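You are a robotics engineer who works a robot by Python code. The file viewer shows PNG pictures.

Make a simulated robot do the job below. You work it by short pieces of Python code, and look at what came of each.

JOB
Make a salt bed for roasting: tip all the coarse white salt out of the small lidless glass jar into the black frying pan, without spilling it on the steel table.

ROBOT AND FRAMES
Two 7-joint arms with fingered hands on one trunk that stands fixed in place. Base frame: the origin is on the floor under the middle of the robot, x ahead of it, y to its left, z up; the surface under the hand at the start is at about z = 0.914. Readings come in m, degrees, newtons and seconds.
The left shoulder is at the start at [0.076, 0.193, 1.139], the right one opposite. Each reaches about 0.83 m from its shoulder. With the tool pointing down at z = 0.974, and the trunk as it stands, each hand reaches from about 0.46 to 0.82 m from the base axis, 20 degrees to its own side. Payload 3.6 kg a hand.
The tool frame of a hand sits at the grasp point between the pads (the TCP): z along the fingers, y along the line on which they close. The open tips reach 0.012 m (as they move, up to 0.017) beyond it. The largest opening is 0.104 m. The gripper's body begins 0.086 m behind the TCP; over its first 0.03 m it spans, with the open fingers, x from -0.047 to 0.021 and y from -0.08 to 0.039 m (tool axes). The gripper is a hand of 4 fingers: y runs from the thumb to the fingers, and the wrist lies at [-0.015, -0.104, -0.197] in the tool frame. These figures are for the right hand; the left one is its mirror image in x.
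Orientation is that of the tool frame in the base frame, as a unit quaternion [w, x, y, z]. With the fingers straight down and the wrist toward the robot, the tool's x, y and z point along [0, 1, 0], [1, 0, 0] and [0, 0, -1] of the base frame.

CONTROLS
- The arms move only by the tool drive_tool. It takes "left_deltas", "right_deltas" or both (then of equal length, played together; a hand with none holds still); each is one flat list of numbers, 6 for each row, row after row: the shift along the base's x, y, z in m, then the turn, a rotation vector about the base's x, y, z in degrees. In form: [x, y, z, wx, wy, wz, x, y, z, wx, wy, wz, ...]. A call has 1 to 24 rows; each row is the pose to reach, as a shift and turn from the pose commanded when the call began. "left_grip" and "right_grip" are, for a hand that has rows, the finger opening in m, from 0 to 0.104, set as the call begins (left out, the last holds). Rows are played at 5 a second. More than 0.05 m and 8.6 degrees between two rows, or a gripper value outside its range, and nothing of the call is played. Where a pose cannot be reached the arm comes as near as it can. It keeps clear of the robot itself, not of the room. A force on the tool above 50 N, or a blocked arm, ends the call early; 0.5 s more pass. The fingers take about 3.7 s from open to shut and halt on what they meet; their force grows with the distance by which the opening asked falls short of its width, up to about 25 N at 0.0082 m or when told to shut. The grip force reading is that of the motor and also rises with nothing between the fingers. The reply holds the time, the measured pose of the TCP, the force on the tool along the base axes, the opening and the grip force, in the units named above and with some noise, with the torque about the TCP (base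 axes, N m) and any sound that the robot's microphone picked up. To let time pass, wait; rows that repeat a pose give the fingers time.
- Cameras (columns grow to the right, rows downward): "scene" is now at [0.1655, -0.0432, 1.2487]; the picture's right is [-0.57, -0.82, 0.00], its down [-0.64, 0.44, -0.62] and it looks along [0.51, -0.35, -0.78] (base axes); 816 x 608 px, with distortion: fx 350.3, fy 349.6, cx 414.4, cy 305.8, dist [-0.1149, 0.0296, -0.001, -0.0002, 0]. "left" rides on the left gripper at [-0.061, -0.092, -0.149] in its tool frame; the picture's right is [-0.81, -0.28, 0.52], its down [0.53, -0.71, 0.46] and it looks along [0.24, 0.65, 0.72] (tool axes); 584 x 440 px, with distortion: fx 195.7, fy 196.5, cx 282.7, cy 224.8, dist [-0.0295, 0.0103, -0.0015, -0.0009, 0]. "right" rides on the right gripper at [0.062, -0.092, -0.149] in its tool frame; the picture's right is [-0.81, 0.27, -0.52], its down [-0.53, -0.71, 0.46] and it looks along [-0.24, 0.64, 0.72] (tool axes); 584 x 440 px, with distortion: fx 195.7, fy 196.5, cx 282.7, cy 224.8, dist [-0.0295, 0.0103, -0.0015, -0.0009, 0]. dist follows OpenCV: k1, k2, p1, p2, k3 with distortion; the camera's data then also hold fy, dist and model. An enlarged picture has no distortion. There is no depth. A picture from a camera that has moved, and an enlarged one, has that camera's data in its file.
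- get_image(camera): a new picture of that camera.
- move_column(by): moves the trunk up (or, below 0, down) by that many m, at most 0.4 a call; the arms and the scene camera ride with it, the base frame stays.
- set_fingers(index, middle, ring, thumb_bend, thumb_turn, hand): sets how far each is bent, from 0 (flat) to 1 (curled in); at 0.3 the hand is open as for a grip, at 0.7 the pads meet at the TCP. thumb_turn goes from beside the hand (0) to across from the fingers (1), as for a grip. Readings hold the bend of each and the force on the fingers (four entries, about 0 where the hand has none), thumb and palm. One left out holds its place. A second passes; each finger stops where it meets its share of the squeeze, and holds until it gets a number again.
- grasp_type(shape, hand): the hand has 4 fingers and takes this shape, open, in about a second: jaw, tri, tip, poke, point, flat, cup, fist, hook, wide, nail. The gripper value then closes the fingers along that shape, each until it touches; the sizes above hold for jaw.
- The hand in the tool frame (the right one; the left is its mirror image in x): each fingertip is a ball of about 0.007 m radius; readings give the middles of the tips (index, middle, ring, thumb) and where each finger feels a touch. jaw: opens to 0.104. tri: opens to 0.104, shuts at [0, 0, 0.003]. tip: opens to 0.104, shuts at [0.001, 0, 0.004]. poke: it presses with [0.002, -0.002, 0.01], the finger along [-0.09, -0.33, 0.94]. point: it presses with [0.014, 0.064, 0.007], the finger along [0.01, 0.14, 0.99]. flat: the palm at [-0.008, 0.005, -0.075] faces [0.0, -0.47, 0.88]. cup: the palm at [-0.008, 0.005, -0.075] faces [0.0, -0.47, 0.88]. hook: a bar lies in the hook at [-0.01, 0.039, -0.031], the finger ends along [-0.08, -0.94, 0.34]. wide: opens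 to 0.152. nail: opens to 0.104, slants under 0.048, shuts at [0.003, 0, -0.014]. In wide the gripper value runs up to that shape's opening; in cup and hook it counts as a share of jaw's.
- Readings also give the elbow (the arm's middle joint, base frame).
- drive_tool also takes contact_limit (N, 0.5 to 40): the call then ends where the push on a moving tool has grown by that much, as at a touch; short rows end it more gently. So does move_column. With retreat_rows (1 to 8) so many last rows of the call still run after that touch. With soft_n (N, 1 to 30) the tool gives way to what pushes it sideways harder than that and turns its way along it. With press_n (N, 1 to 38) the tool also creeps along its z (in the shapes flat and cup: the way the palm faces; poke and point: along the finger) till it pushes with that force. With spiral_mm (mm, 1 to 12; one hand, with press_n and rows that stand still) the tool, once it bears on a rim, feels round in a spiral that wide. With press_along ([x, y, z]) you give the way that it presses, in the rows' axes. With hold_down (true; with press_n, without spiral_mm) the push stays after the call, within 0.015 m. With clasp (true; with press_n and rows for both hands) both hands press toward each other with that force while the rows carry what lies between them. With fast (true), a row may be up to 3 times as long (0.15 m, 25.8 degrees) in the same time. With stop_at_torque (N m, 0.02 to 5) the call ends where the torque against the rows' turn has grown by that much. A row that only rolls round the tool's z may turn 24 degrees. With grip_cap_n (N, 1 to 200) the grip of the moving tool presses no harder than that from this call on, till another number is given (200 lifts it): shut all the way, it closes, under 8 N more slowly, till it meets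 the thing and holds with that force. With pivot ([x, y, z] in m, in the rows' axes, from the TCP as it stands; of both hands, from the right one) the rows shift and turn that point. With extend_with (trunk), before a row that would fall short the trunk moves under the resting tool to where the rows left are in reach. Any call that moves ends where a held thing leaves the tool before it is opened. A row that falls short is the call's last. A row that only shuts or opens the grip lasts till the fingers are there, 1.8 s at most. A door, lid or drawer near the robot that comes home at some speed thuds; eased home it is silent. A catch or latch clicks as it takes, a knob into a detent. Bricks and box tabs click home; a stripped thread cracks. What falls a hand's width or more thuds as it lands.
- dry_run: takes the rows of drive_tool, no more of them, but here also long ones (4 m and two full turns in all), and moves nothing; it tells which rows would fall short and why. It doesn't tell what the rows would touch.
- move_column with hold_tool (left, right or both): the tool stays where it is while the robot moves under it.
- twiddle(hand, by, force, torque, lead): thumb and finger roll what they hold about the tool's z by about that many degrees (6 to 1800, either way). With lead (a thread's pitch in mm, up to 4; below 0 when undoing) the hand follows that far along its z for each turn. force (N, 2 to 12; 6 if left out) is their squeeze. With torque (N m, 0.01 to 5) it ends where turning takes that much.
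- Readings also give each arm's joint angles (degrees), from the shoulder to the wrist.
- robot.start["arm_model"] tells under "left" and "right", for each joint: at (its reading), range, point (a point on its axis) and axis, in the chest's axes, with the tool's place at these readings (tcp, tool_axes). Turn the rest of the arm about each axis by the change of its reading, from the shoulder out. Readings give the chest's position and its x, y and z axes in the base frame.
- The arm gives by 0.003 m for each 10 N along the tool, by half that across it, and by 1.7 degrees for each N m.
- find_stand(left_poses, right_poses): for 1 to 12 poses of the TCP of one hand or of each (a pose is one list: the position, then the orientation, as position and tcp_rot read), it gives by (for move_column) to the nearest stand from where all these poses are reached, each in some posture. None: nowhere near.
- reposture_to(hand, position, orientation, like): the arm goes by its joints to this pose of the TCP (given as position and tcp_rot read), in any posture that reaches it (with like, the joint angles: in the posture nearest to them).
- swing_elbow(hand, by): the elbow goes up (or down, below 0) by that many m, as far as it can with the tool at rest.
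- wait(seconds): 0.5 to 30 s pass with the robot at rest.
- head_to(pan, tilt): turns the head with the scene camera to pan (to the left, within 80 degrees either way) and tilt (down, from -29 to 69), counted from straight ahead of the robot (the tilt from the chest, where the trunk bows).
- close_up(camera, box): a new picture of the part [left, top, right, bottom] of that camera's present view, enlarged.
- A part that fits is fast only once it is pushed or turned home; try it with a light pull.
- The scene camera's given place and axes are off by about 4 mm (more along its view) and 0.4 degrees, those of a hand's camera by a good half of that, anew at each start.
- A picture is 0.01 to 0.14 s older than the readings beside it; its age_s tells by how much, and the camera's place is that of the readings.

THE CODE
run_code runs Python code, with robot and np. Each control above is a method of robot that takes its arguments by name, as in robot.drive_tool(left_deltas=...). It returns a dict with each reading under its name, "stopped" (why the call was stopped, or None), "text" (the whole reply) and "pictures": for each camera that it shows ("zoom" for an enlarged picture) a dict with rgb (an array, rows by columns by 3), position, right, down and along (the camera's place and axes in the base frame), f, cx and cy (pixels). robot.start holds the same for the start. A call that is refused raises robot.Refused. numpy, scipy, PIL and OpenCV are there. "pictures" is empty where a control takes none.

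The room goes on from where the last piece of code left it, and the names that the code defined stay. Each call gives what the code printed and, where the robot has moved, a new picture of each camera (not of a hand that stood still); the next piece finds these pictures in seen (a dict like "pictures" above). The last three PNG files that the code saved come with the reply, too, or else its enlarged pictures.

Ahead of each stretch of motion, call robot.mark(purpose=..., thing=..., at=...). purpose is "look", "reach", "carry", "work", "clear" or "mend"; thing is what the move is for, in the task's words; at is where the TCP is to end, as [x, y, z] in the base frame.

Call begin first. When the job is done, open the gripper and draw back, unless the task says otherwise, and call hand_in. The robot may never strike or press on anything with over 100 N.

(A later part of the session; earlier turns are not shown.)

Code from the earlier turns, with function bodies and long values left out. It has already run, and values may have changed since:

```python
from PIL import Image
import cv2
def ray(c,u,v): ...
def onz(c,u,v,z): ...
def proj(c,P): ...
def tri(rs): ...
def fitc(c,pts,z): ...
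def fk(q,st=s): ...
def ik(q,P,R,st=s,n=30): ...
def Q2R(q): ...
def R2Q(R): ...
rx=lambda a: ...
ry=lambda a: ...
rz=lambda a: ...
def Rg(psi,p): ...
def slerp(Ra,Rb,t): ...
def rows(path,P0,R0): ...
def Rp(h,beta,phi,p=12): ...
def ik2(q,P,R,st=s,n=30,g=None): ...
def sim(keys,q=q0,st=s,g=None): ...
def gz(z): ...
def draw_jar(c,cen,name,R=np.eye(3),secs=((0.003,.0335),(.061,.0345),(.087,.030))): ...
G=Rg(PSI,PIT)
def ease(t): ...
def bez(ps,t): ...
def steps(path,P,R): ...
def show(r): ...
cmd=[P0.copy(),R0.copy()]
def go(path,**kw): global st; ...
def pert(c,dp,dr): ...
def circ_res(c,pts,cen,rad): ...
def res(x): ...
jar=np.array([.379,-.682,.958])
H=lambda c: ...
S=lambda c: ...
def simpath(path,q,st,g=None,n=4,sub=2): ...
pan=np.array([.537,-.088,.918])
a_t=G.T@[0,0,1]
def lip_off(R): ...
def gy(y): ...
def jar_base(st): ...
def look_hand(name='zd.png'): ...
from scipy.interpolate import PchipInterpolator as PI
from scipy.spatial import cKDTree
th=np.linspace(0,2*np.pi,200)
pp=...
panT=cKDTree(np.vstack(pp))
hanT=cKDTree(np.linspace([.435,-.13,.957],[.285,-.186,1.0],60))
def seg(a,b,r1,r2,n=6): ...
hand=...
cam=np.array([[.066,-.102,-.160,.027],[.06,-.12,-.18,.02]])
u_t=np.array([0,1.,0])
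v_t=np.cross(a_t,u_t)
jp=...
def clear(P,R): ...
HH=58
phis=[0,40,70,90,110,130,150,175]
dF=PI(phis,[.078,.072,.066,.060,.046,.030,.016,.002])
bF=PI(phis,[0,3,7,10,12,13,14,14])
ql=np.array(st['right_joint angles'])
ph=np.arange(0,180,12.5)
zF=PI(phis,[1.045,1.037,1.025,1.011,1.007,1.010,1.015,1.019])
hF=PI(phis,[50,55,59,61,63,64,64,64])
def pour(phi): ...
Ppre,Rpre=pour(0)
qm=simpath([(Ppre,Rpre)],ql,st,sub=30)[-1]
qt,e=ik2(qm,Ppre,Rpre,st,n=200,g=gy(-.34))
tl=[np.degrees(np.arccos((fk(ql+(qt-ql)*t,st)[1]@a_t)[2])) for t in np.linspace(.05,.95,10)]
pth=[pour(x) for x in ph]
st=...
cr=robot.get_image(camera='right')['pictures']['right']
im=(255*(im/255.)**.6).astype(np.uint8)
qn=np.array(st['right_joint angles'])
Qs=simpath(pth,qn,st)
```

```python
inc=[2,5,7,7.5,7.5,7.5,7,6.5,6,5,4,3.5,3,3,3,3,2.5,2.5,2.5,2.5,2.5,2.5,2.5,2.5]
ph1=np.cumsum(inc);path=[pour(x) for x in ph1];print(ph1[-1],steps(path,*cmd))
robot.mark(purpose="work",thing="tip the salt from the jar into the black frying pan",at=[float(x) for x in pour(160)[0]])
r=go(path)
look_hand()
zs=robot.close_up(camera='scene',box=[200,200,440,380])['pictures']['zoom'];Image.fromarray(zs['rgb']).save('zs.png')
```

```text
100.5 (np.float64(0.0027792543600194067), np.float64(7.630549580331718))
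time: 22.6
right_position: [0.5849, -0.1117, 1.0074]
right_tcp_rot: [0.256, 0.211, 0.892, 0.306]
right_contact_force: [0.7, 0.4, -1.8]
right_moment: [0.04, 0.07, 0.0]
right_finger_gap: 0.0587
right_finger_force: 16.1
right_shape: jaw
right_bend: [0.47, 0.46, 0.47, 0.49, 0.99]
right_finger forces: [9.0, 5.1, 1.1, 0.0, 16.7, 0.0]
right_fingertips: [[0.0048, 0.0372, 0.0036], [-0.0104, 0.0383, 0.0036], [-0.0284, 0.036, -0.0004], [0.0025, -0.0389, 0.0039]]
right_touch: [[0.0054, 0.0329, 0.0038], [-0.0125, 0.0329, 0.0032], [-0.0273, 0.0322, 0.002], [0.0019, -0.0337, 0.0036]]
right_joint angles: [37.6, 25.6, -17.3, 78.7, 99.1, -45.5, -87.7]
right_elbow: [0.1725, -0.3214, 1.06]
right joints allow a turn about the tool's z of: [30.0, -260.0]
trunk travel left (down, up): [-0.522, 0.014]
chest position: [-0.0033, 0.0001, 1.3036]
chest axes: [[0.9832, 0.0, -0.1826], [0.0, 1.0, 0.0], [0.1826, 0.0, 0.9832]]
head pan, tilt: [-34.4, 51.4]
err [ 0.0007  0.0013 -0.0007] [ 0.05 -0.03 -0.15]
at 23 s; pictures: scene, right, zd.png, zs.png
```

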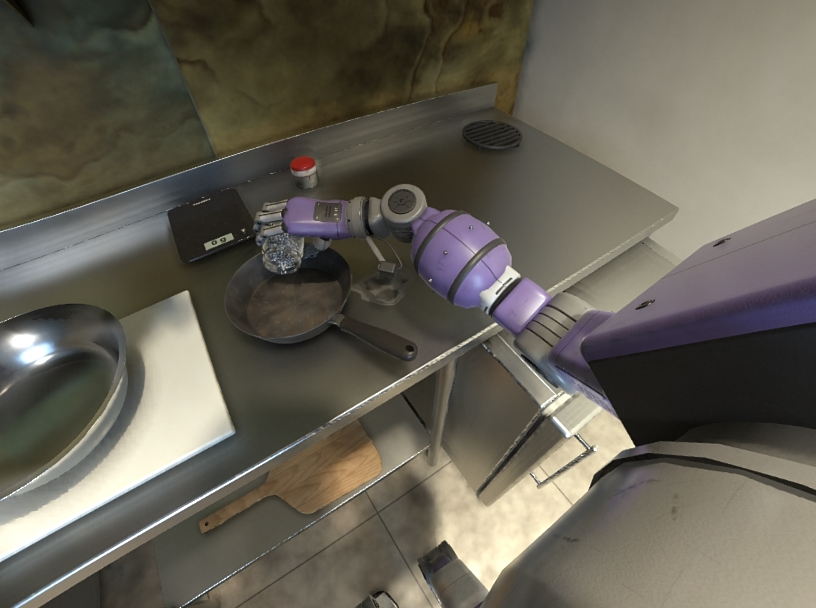

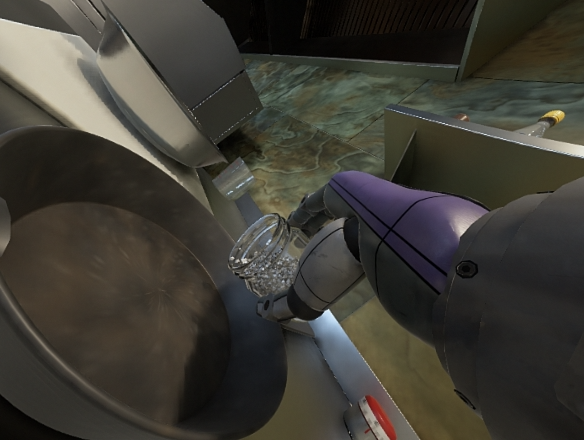

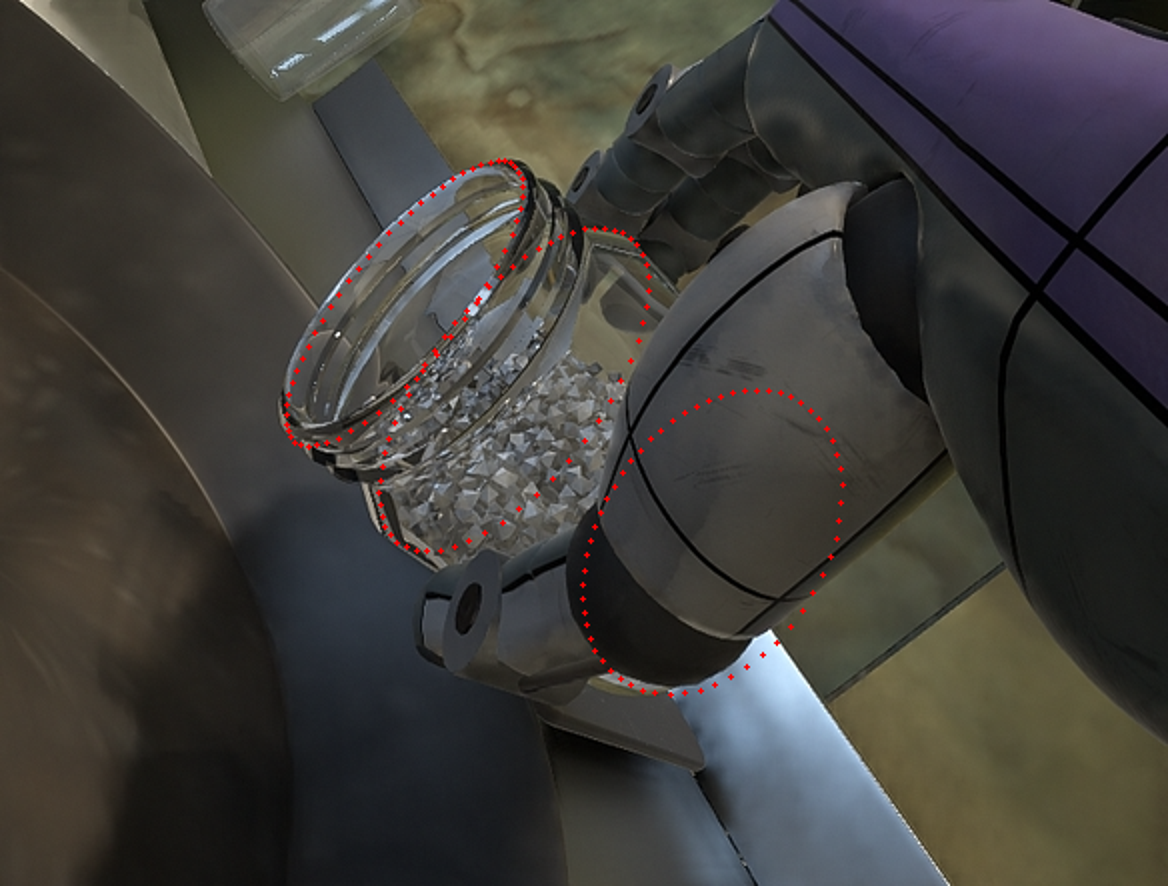

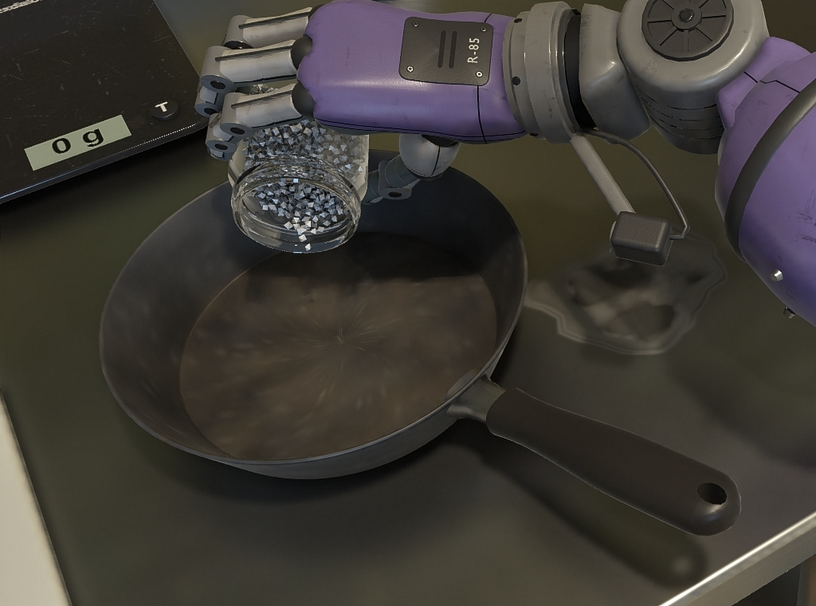

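```python
inc=np.r_[np.full(14,2.0),np.full(4,2.5),np.full(5,3.0),2.0]
ph2=ph1[-1]+np.cumsum(inc);path=[pour(x) for x in ph2];print(ph2[-1],steps(path,*cmd))
r=go(path)
zd=robot.close_up(camera='right',box=[160,160,375,340])['pictures']['zoom'];Image.fromarray(zd['rgb']).resize((1168,886),Image.BICUBIC).save('zd.png')
zs=robot.close_up(camera='scene',box=[200,200,440,380])['pictures']['zoom'];Image.fromarray(zs['rgb']).save('zs.png')
```

```text
155.5 (np.float64(0.0022793290411557963), np.float64(3.0057998262556866))
time: 30.7
right_position: [0.5473, -0.0934, 1.0161]
right_tcp_rot: [0.588, -0.095, 0.783, 0.182]
right_contact_force: [-0.9, 1.0, -1.9]
right_moment: [-0.02, 0.04, 0.02]
right_finger_gap: 0.0583
right_finger_force: 15.9
right_shape: jaw
right_bend: [0.47, 0.46, 0.47, 0.49, 0.99]
right_finger forces: [9.5, 5.4, 1.4, 0.0, 16.7, 0.0]
right_fingertips: [[0.0048, 0.0372, 0.0036], [-0.0104, 0.0383, 0.0036], [-0.0284, 0.036, -0.0004], [0.0025, -0.0389, 0.0039]]
right_touch: [[0.0046, 0.033, 0.0034], [-0.0101, 0.0331, 0.003], [-0.0268, 0.032, 0.0022], [0.0017, -0.0344, 0.0039]]
right_joint angles: [27.9, 23.0, -12.1, 88.2, 100.6, -52.3, -145.5]
right_elbow: [0.1274, -0.3115, 1.0308]
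right joints allow a turn about the tool's z of: [80.0, -240.0]
trunk travel left (down, up): [-0.522, 0.014]
chest position: [-0.0034, 0.0001, 1.3036]
chest axes: [[0.9832, 0.0, -0.1825], [0.0, 1.0, 0.0], [0.1825, 0.0, 0.9832]]
head pan, tilt: [-34.4, 51.4]
err [-0.0011  0.0001  0.    ] [-0.16 -0.02  0.02]
at 31 s; pictures: scene, right, zd.png, zs.png
```

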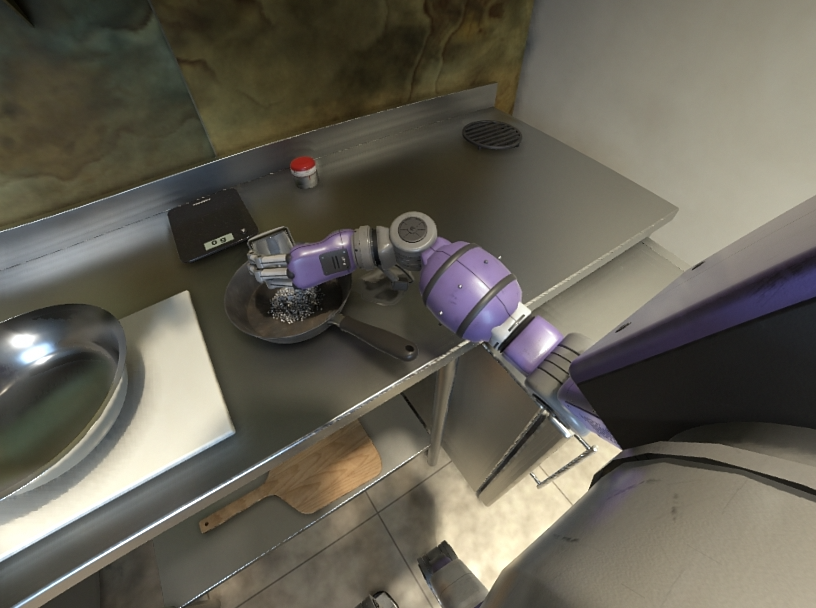

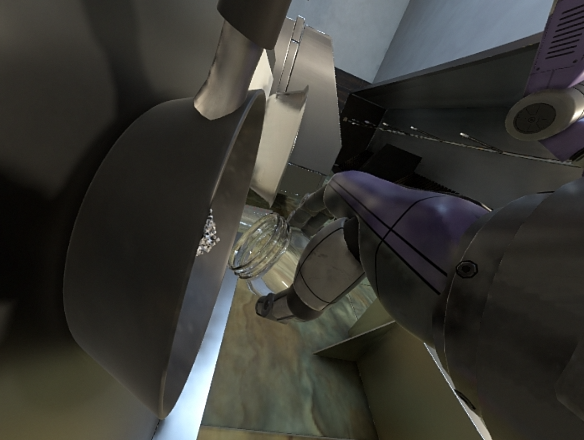

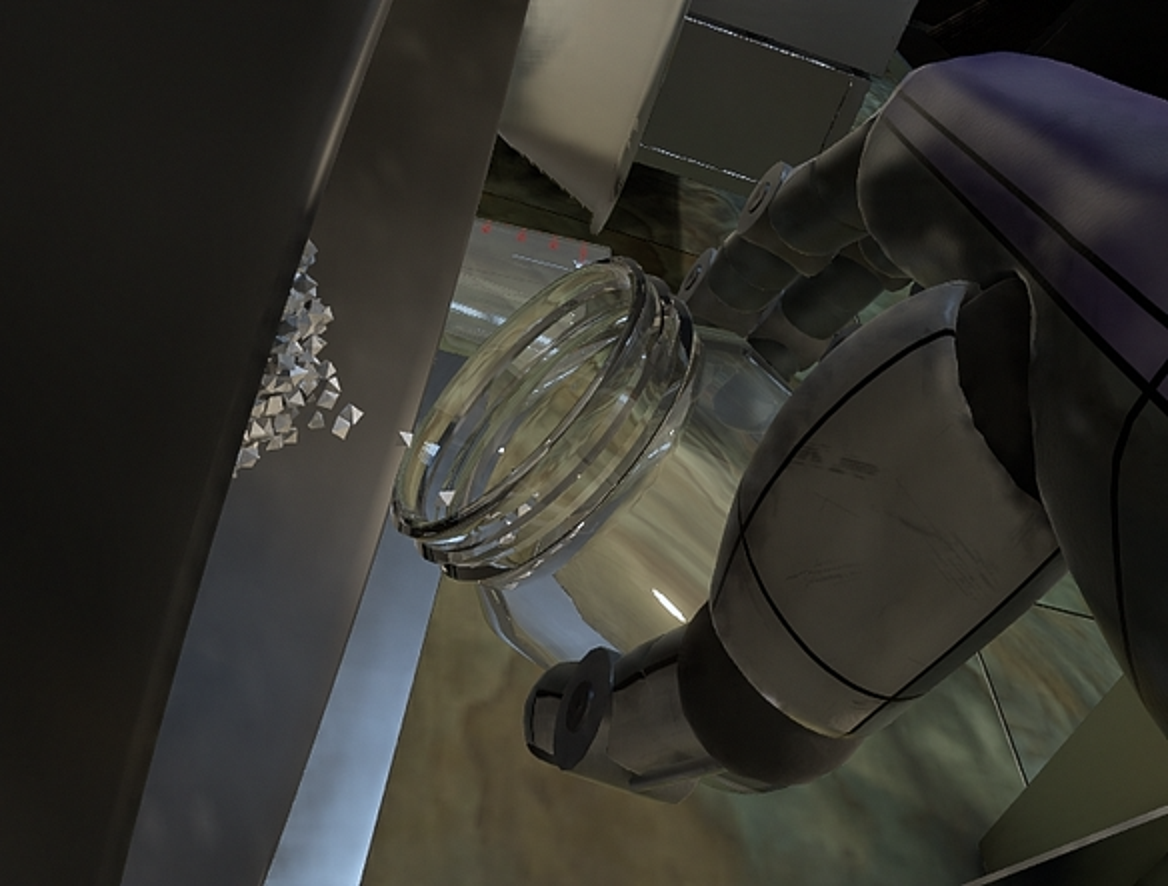

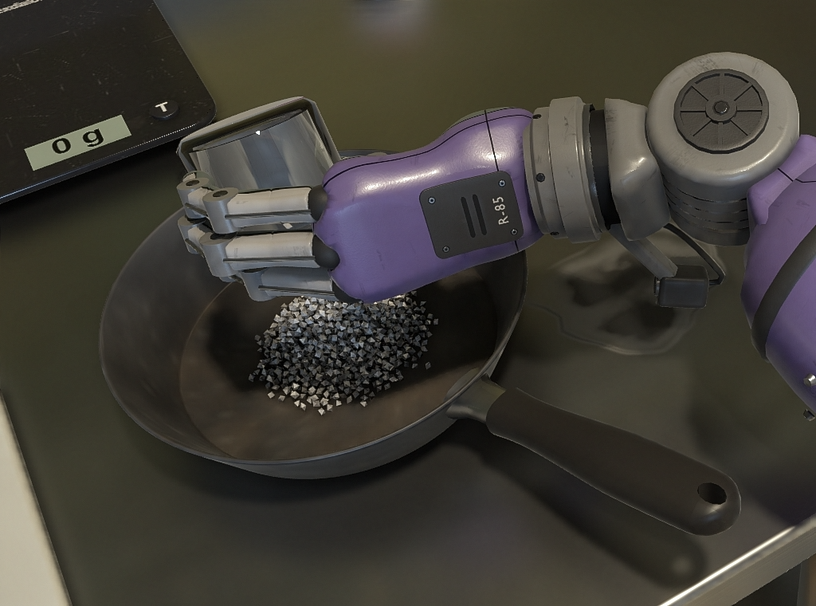

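```python
ph3=ph2[-1]+np.cumsum([1.5,2.5,3,3,2.5,2,1]);path=[pour(x) for x in ph3];print(ph3[-1])
r=go(path)
zd=robot.close_up(camera='right',box=[190,190,320,310])['pictures']['zoom'];Image.fromarray(zd['rgb']).resize((1168,886),Image.BICUBIC).save('zd.png')
zs=robot.close_up(camera='scene',box=[200,200,440,380])['pictures']['zoom'];Image.fromarray(zs['rgb']).save('zs.png')
zl=robot.close_up(camera='left',box=[335,235,440,320])['pictures']['zoom'];Image.fromarray(zl['rgb']).resize((1168,886),Image.BICUBIC).save('zl.png')
```

```text
171.0
time: 33.5
right_position: [0.5419, -0.0895, 1.0188]
right_tcp_rot: [0.663, -0.174, 0.714, 0.143]
right_contact_force: [0.5, 0.7, -0.6]
right_moment: [-0.04, 0.04, -0.01]
right_finger_gap: 0.0583
right_finger_force: 15.7
right_shape: jaw
right_bend: [0.47, 0.46, 0.47, 0.49, 0.99]
right_finger forces: [9.6, 5.6, 1.4, 0.0, 16.6, 0.0]
right_fingertips: [[0.0048, 0.0372, 0.0036], [-0.0104, 0.0383, 0.0036], [-0.0284, 0.036, -0.0004], [0.0025, -0.0389, 0.0039]]
right_touch: [[0.0053, 0.0327, 0.003], [-0.0112, 0.033, 0.0031], [-0.0269, 0.032, 0.0021], [0.0021, -0.0341, 0.0042]]
right_joint angles: [26.5, 21.9, -10.7, 88.1, 101.4, -55.3, -162.9]
right_elbow: [0.1249, -0.3039, 1.0283]
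right joints allow a turn about the tool's z of: [90.0, -230.0]
trunk travel left (down, up): [-0.522, 0.014]
chest position: [-0.0034, 0.0, 1.3036]
chest axes: [[0.9832, 0.0, -0.1825], [0.0, 1.0, 0.0001], [0.1825, -0.0001, 0.9832]]
head pan, tilt: [-34.4, 51.4]
err [0.0013 0.0002 0.0003] [-0.14 -0.   -0.11]
at 33 s; pictures: scene, right, zd.png, zs.png, zl.png
```

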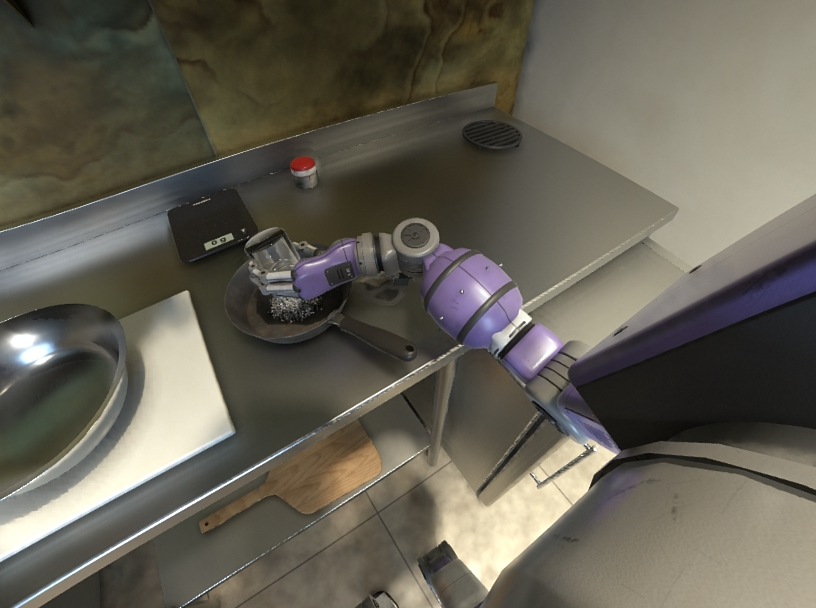

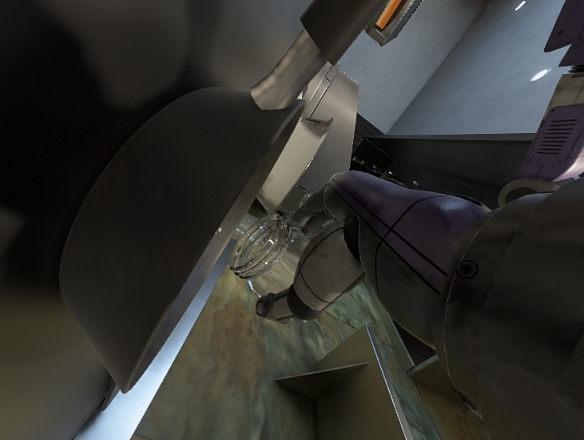

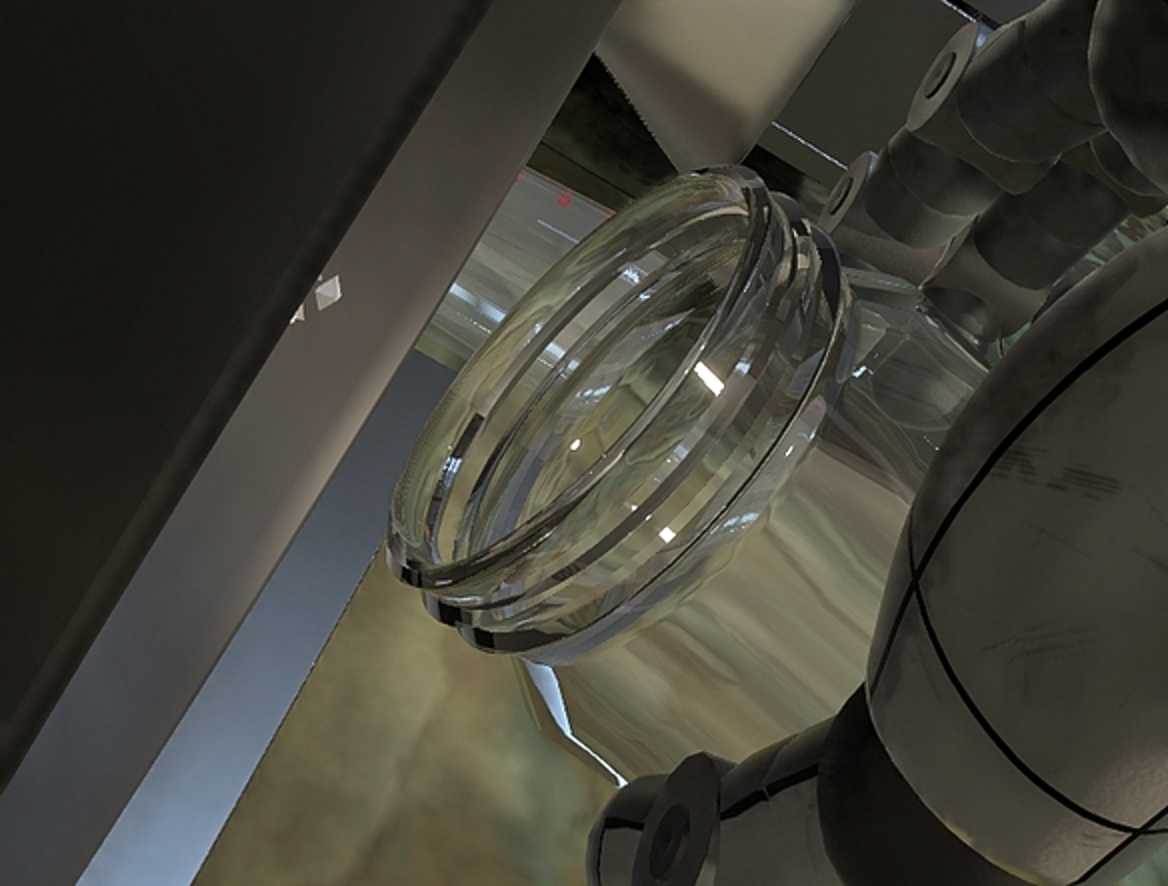

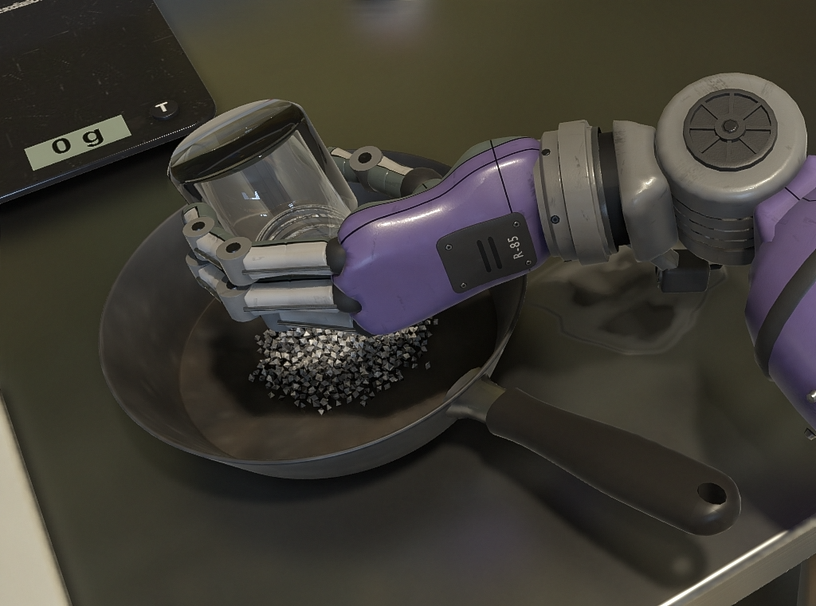

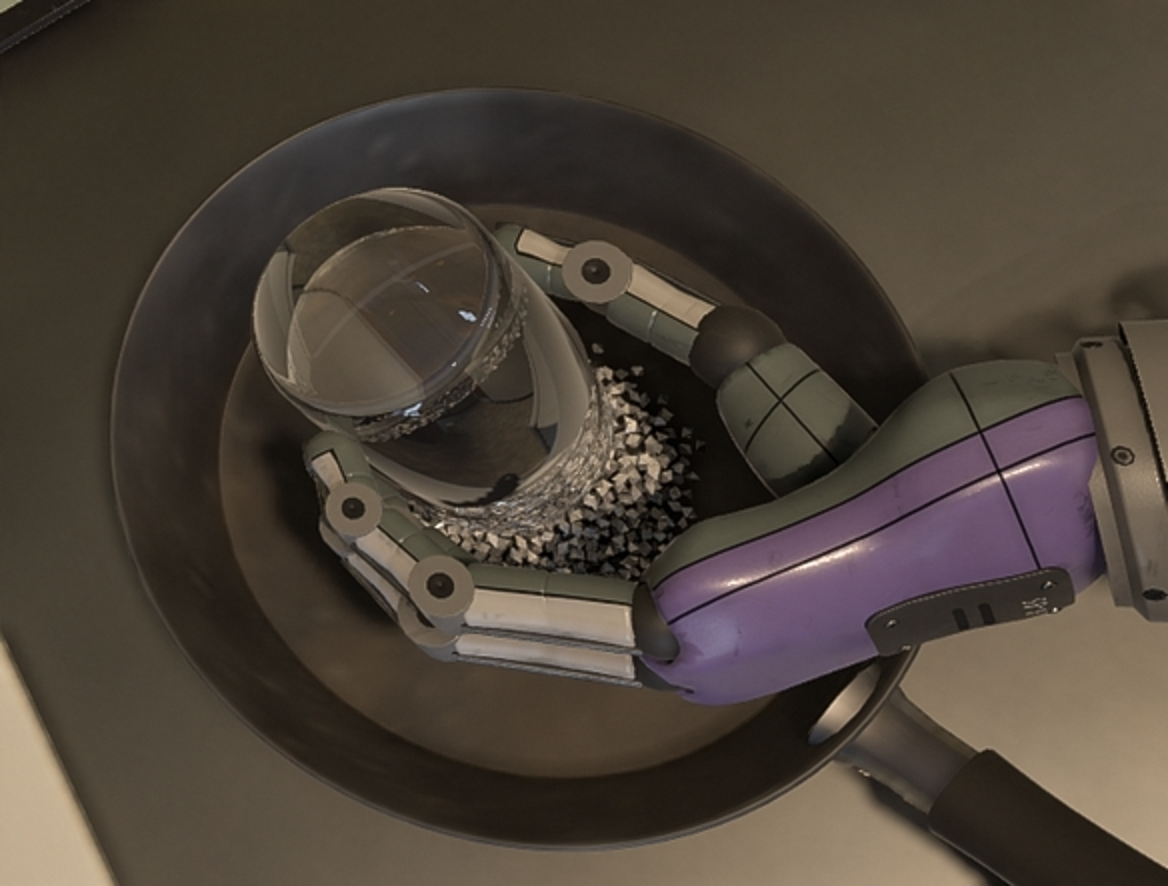

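```python
inc=np.r_[3,6,np.full(20,7.6),6.5,3.5];u=np.cumsum(inc)/inc.sum()
Pa=cmd[0].copy();Pb=np.array([.565,-.20,1.06])
def back(t):
    phi=171*(1-t)
    return bez([Pa,Pa+[.012,-.005,.04],[.585,-.11,1.06],Pb],t),Rp(64-24*t**2,float(bF(phi)),phi)
path=[back(t) for t in u];print(steps(path,*cmd))
print(np.min([clear(P,R) for P,R in path],0))
above=jar+[0,0,.012]
ret=[(bez([Pb,Pb+[-.02,-.18,0],jar+[.01,.02,.13],above],ease(t)),slerp(path[-1][1],G,ease(min(1,t*1.1)))) for t in np.linspace(0,1,23)[1:]]
print(steps(ret,*path[-1]))
Qs=simpath(path+ret,np.array(st['right_joint angles']),st)
for q in Qs[3::6]:
    pts=fk(q,st)[2];print(q.round(0),'elb',pts[3].round(2),'wr',pts[5].round(2),'fore',hanT.query(np.linspace(pts[4],pts[5],5))[0].min().round(3))
d=robot.dry_run(right_deltas=rows((path+ret)[1::2],*cmd));print(d['text'])
if 'every row is in reach' in d['text'] and steps(path,*cmd)[1]<8.6:
    robot.mark(purpose="carry",thing="empty glass jar back to its place",at=[float(x) for x in jar])
    r=go(path)
    look_hand()
    zs=robot.close_up(camera='scene',box=[200,170,460,370])['pictures']['zoom'];Image.fromarray(zs['rgb']).save('zs.png')
    u0,v0=proj(S(robot.get_image(camera='scene')['pictures']['scene']),cmd[0])[0]
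    zj=robot.close_up(camera='scene',box=[int(u0-68),int(v0-50),int(u0+68),int(v0+50)])['pictures']['zoom'];Image.fromarray(zj['rgb']).save('zj.png')
```

```text
(np.float64(0.010571340778019061), np.float64(7.940624844612192))
[46. 64. 59. 36. 34. 77. 57. 45. 30.]
(np.float64(0.04603802065844869), np.float64(6.804899229250058))
[  29.   25.  -13.   92.   97.  -49. -130.] elb [ 0.13 -0.32  1.04] wr [ 0.41 -0.26  1.08] fore 0.121
[ 34.  28. -16.  93.  88. -43. -72.] elb [ 0.15 -0.33  1.06] wr [ 0.43 -0.27  1.12] fore 0.145
[ 35.  29. -12.  88.  87. -44. -27.] elb [ 0.16 -0.34  1.06] wr [ 0.44 -0.3   1.12] fore 0.163
[ 31.  31.  -6.  83.  94. -44.  11.] elb [ 0.14 -0.35  1.06] wr [ 0.43 -0.36  1.09] fore 0.185
[ 23.  34.  -0.  88.  92. -38.  25.] elb [ 0.1  -0.37  1.06] wr [ 0.39 -0.39  1.09] fore 0.213
[ -1.  37.  25.  99.  67. -23.  55.] elb [-0.01 -0.39  1.06] wr [ 0.27 -0.48  1.09] fore 0.3
[  5.  21.  49.  89.  36. -22.  65.] elb [ 0.01 -0.33  1.02] wr [ 0.2  -0.54  1.05] fore 0.305
[ 10.  19.  51.  79.  31. -13.  64.] elb [ 0.03 -0.31  1.01] wr [ 0.2  -0.55  1.  ] fore 0.288
right hand would fall short: row 17, 18, 19, 20, 21, 22, 23 (row 17: joint 7 at its end (1 is at the shoulder); short by 0.044 m and 172.0 degrees; another posture of the arm reaches the last pose; with extend_with the robot looks for a place from which the rows are in reach)
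right fingertips at the last pose, as now bent (base frame): [[0.377, -0.719, 0.974], [0.374, -0.72, 0.958], [0.367, -0.717, 0.943], [0.389, -0.644, 0.971]]
at 33 s; pictures: scene
```

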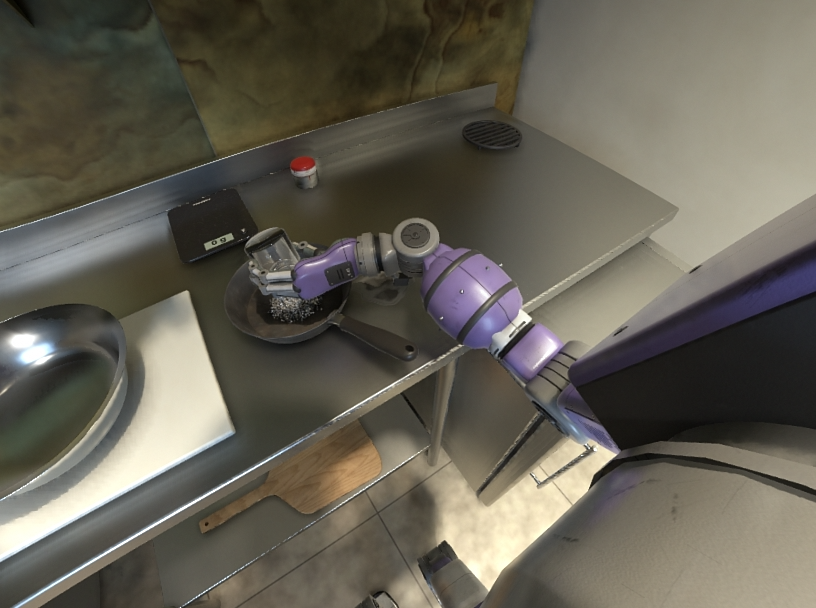

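```python
rw=np.array(rows(path+ret,*cmd)).reshape(-1,6);jumps=np.linalg.norm(np.diff(rw[:,3:],axis=0),axis=1)
print('wrap at',np.argmax(jumps)+2,jumps.max().round(0),'first part',jumps[:23].max().round(1))
d=robot.dry_run(right_deltas=rows(path,*cmd));print(d['text'])
if 'every row is in reach' in d['text'] and jumps[:23].max()<12:
    robot.mark(purpose="carry",thing="empty glass jar back to its place",at=[float(x) for x in jar])
    r=go(path)
    look_hand()
    zs=robot.close_up(camera='scene',box=[200,170,460,370])['pictures']['zoom'];Image.fromarray(zs['rgb']).save('zs.png')
    u0,v0=proj(S(robot.get_image(camera='scene')['pictures']['scene']),cmd[0])[0]
    zj=robot.close_up(camera='scene',box=[int(u0-68),int(v0-50),int(u0+68),int(v0+50)])['pictures']['zoom'];Image.fromarray(zj['rgb']).save('zj.png')
```

```text
wrap at 34 359.0 first part 8.1
every row is in reach
right fingertips at the last pose, as now bent (base frame): [[0.602, -0.204, 1.064], [0.602, -0.207, 1.048], [0.6, -0.214, 1.033], [0.528, -0.188, 1.061]]
time: 38.7
right_position: [0.5665, -0.2018, 1.0604]
right_tcp_rot: [-0.39, 0.608, 0.484, 0.493]
right_contact_force: [0.0, -0.6, -1.2]
right_moment: [-0.02, 0.0, 0.0]
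right_finger_gap: 0.0583
right_finger_force: 16.1
right_shape: jaw
right_bend: [0.47, 0.46, 0.47, 0.49, 0.99]
right_finger forces: [9.5, 5.7, 1.8, 0.0, 16.9, 0.0]
right_fingertips: [[0.0048, 0.0372, 0.0036], [-0.0126, 0.0374, 0.0042], [-0.0284, 0.036, -0.0004], [0.0003, -0.0395, 0.0031]]
right_touch: [[0.0055, 0.0324, 0.0024], [-0.012, 0.0337, 0.0033], [-0.0271, 0.0315, 0.0027], [0.0006, -0.034, 0.0043]]
right_joint angles: [29.9, 32.4, -5.9, 82.8, 96.8, -42.7, 18.9]
right_elbow: [0.1296, -0.3599, 1.059]
right joints allow a turn about the tool's z of: [120.0, -60.0]
trunk travel left (down, up): [-0.522, 0.014]
chest position: [-0.0036, 0.0001, 1.3038]
chest axes: [[0.9833, 0.0, -0.1818], [0.0, 1.0, 0.0], [0.1818, 0.0, 0.9833]]
head pan, tilt: [-34.4, 51.4]
err [ 0.0015 -0.0018  0.0004] [-0.1  -0.15 -0.1 ]
at 39 s; pictures: scene, right, zd.png, zs.png, zj.png
```

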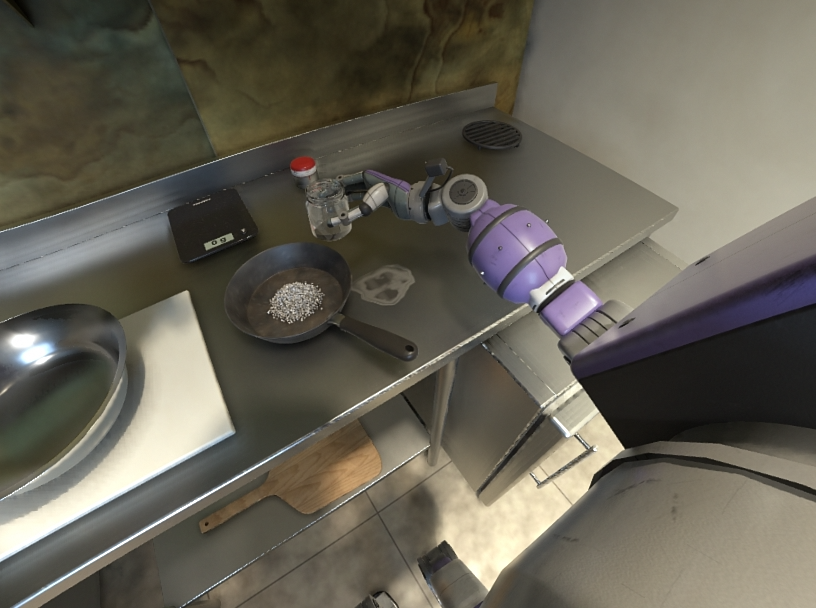

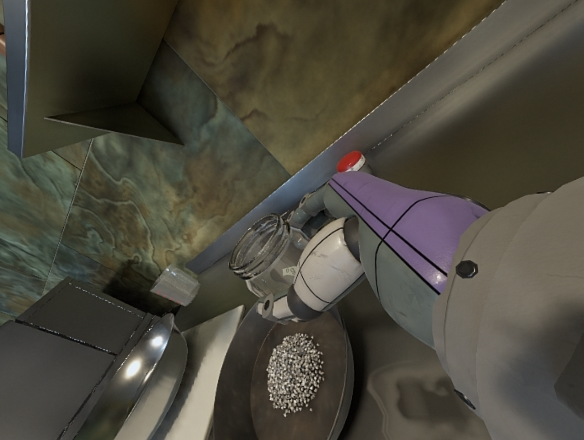

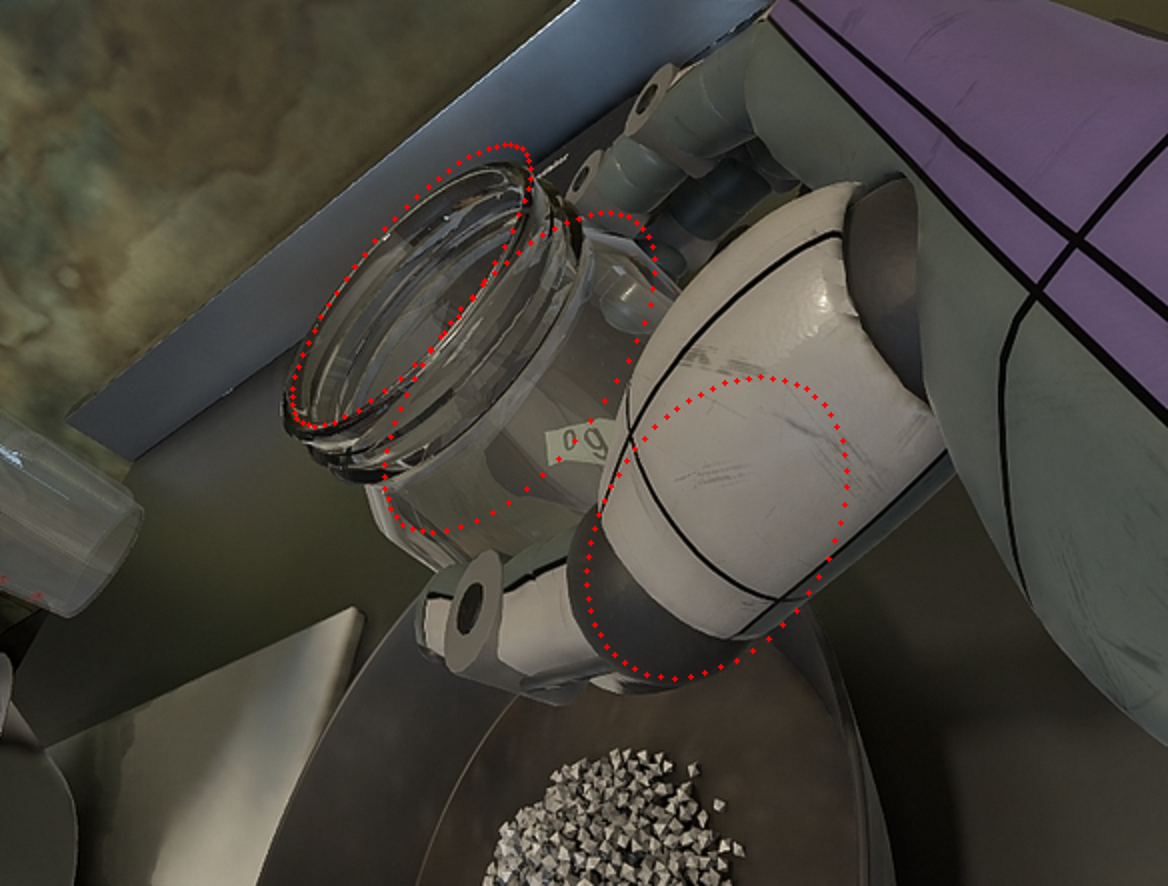

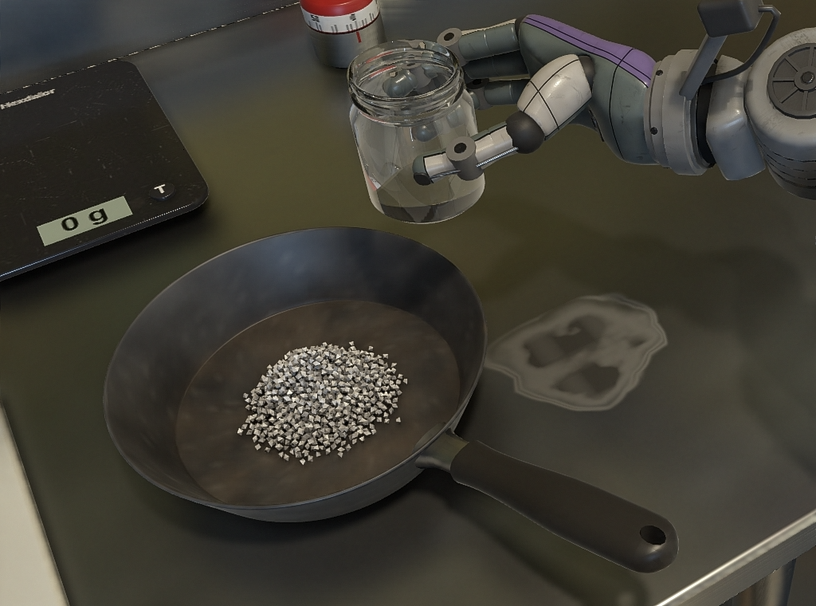

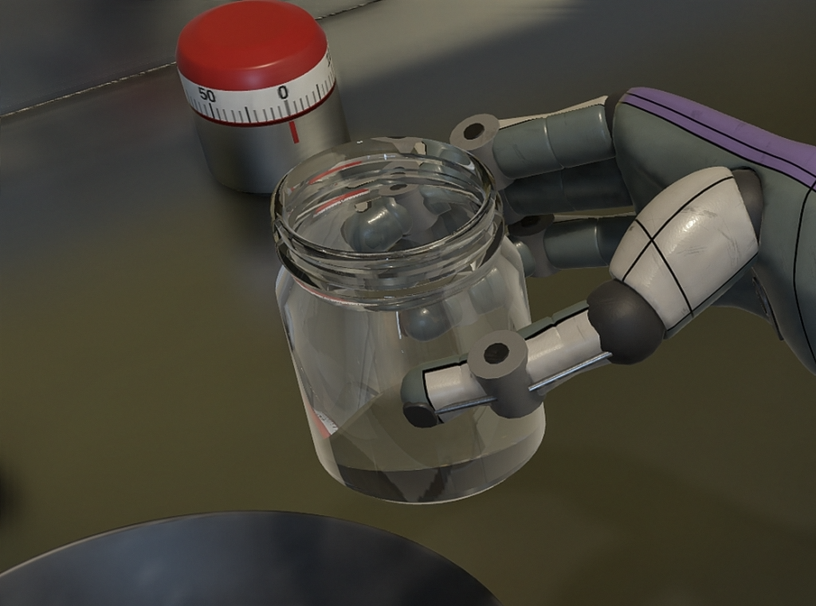

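```python
above=jar+[0,0,.009]
ret=[(bez([Pb,Pb+[-.02,-.18,0],jar+[.01,.02,.12],above],ease(t)),slerp(cmd[1],G,ease(min(1,t*1.1)))) for t in np.linspace(0,1,23)[1:]]
print(steps(ret,*cmd))
d=robot.dry_run(right_deltas=rows(ret+[(jar-[0,0,.003],G)],*cmd));print(d['text'])
if 'every row is in reach' in d['text']:
    robot.mark(purpose="carry",thing="empty glass jar back to its place",at=[float(x) for x in jar])
    r=go(ret)
    if not r['stopped'] and np.linalg.norm(np.array(r['right_position'])-above)<.005:
        r=go([(jar+[0,0,z],G) for z in (.005,.002,0,-.0015,-.003)],contact_limit=3)
    look_hand()
    ze=robot.close_up(camera='scene',box=[540,180,670,280])['pictures']['zoom']
    draw_jar(S(ze),[jar[0],jar[1],.9106],'ze.png')
```

```text
(np.float64(0.046061964855151974), np.float64(6.804899229250058))
every row is in reach
right fingertips at the last pose, as now bent (base frame): [[0.377, -0.719, 0.959], [0.374, -0.72, 0.942], [0.367, -0.717, 0.928], [0.389, -0.644, 0.955]]
time: 43.6
right_position: [0.3784, -0.6828, 0.9667]
right_tcp_rot: [0.054, 0.773, -0.07, 0.628]
right_contact_force: [0.1, -0.4, -1.0]
right_moment: [0.03, -0.01, 0.02]
right_finger_gap: 0.0583
right_finger_force: 15.7
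right_shape: jaw
right_bend: [0.47, 0.46, 0.47, 0.49, 0.99]
right_finger forces: [9.5, 5.4, 2.1, 0.0, 16.8, 0.0]
right_fingertips: [[0.0048, 0.0372, 0.0036], [-0.0126, 0.0374, 0.0042], [-0.0268, 0.0367, 0.0004], [0.0026, -0.0396, 0.0031]]
right_touch: [[0.0053, 0.0332, 0.0032], [-0.0121, 0.0337, 0.003], [-0.0273, 0.0316, 0.0021], [0.0022, -0.0342, 0.0039]]
right_joint angles: [9.5, 18.9, 50.7, 77.6, 31.8, -12.1, 63.4]
right_elbow: [0.033, -0.3148, 1.0123]
right joints allow a turn about the tool's z of: [140.0, -70.0]
trunk travel left (down, up): [-0.522, 0.014]
chest position: [-0.0041, -0.0005, 1.3042]
chest axes: [[0.9837, 0.0, -0.1797], [0.0, 1.0, 0.0], [0.1797, 0.0, 0.9837]]
head pan, tilt: [-34.4, 51.4]
err [-0.0006 -0.0008 -0.0003] [ 0.22 -0.2  -0.14]
time: 45.2
right_position: [0.3795, -0.6829, 0.9592]
right_tcp_rot: [0.055, 0.775, -0.067, 0.627]
right_contact_force: [-0.1, -0.3, 1.3]
right_moment: [-0.04, 0.06, 0.01]
right_finger_gap: 0.0583
right_finger_force: 16.3
right_shape: jaw
right_bend: [0.47, 0.46, 0.47, 0.49, 0.99]
right_finger forces: [9.5, 5.6, 2.4, 0.0, 16.9, 0.0]
right_fingertips: [[0.0055, 0.0367, 0.0035], [-0.0113, 0.0377, 0.0039], [-0.0268, 0.0367, 0.0004], [0.0026, -0.0396, 0.0031]]
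right_touch: [[0.0056, 0.033, 0.0026], [-0.0109, 0.0327, 0.003], [-0.0271, 0.0319, 0.0017], [0.0018, -0.0348, 0.0037]]
right_joint angles: [9.2, 19.3, 49.6, 75.8, 32.6, -10.2, 63.2]
right_elbow: [0.0273, -0.3171, 1.0098]
right joints allow a turn about the tool's z of: [140.0, -60.0]
trunk travel left (down, up): [-0.522, 0.014]
chest position: [-0.0042, -0.0004, 1.3042]
chest axes: [[0.9837, 0.0, -0.1796], [0.0, 1.0, -0.0001], [0.1796, 0.0001, 0.9837]]
head pan, tilt: [-34.4, 51.4]
stopped in row 5 (right hand): the force on the tool changed by as much as was asked; the commanded pose now lies on the row's line, as far along as the tool got
err [ 0.0005 -0.0009  0.0042] [-0.06  0.06  0.06]
at 45 s; pictures: scene, right, zd.png, ze.png
```

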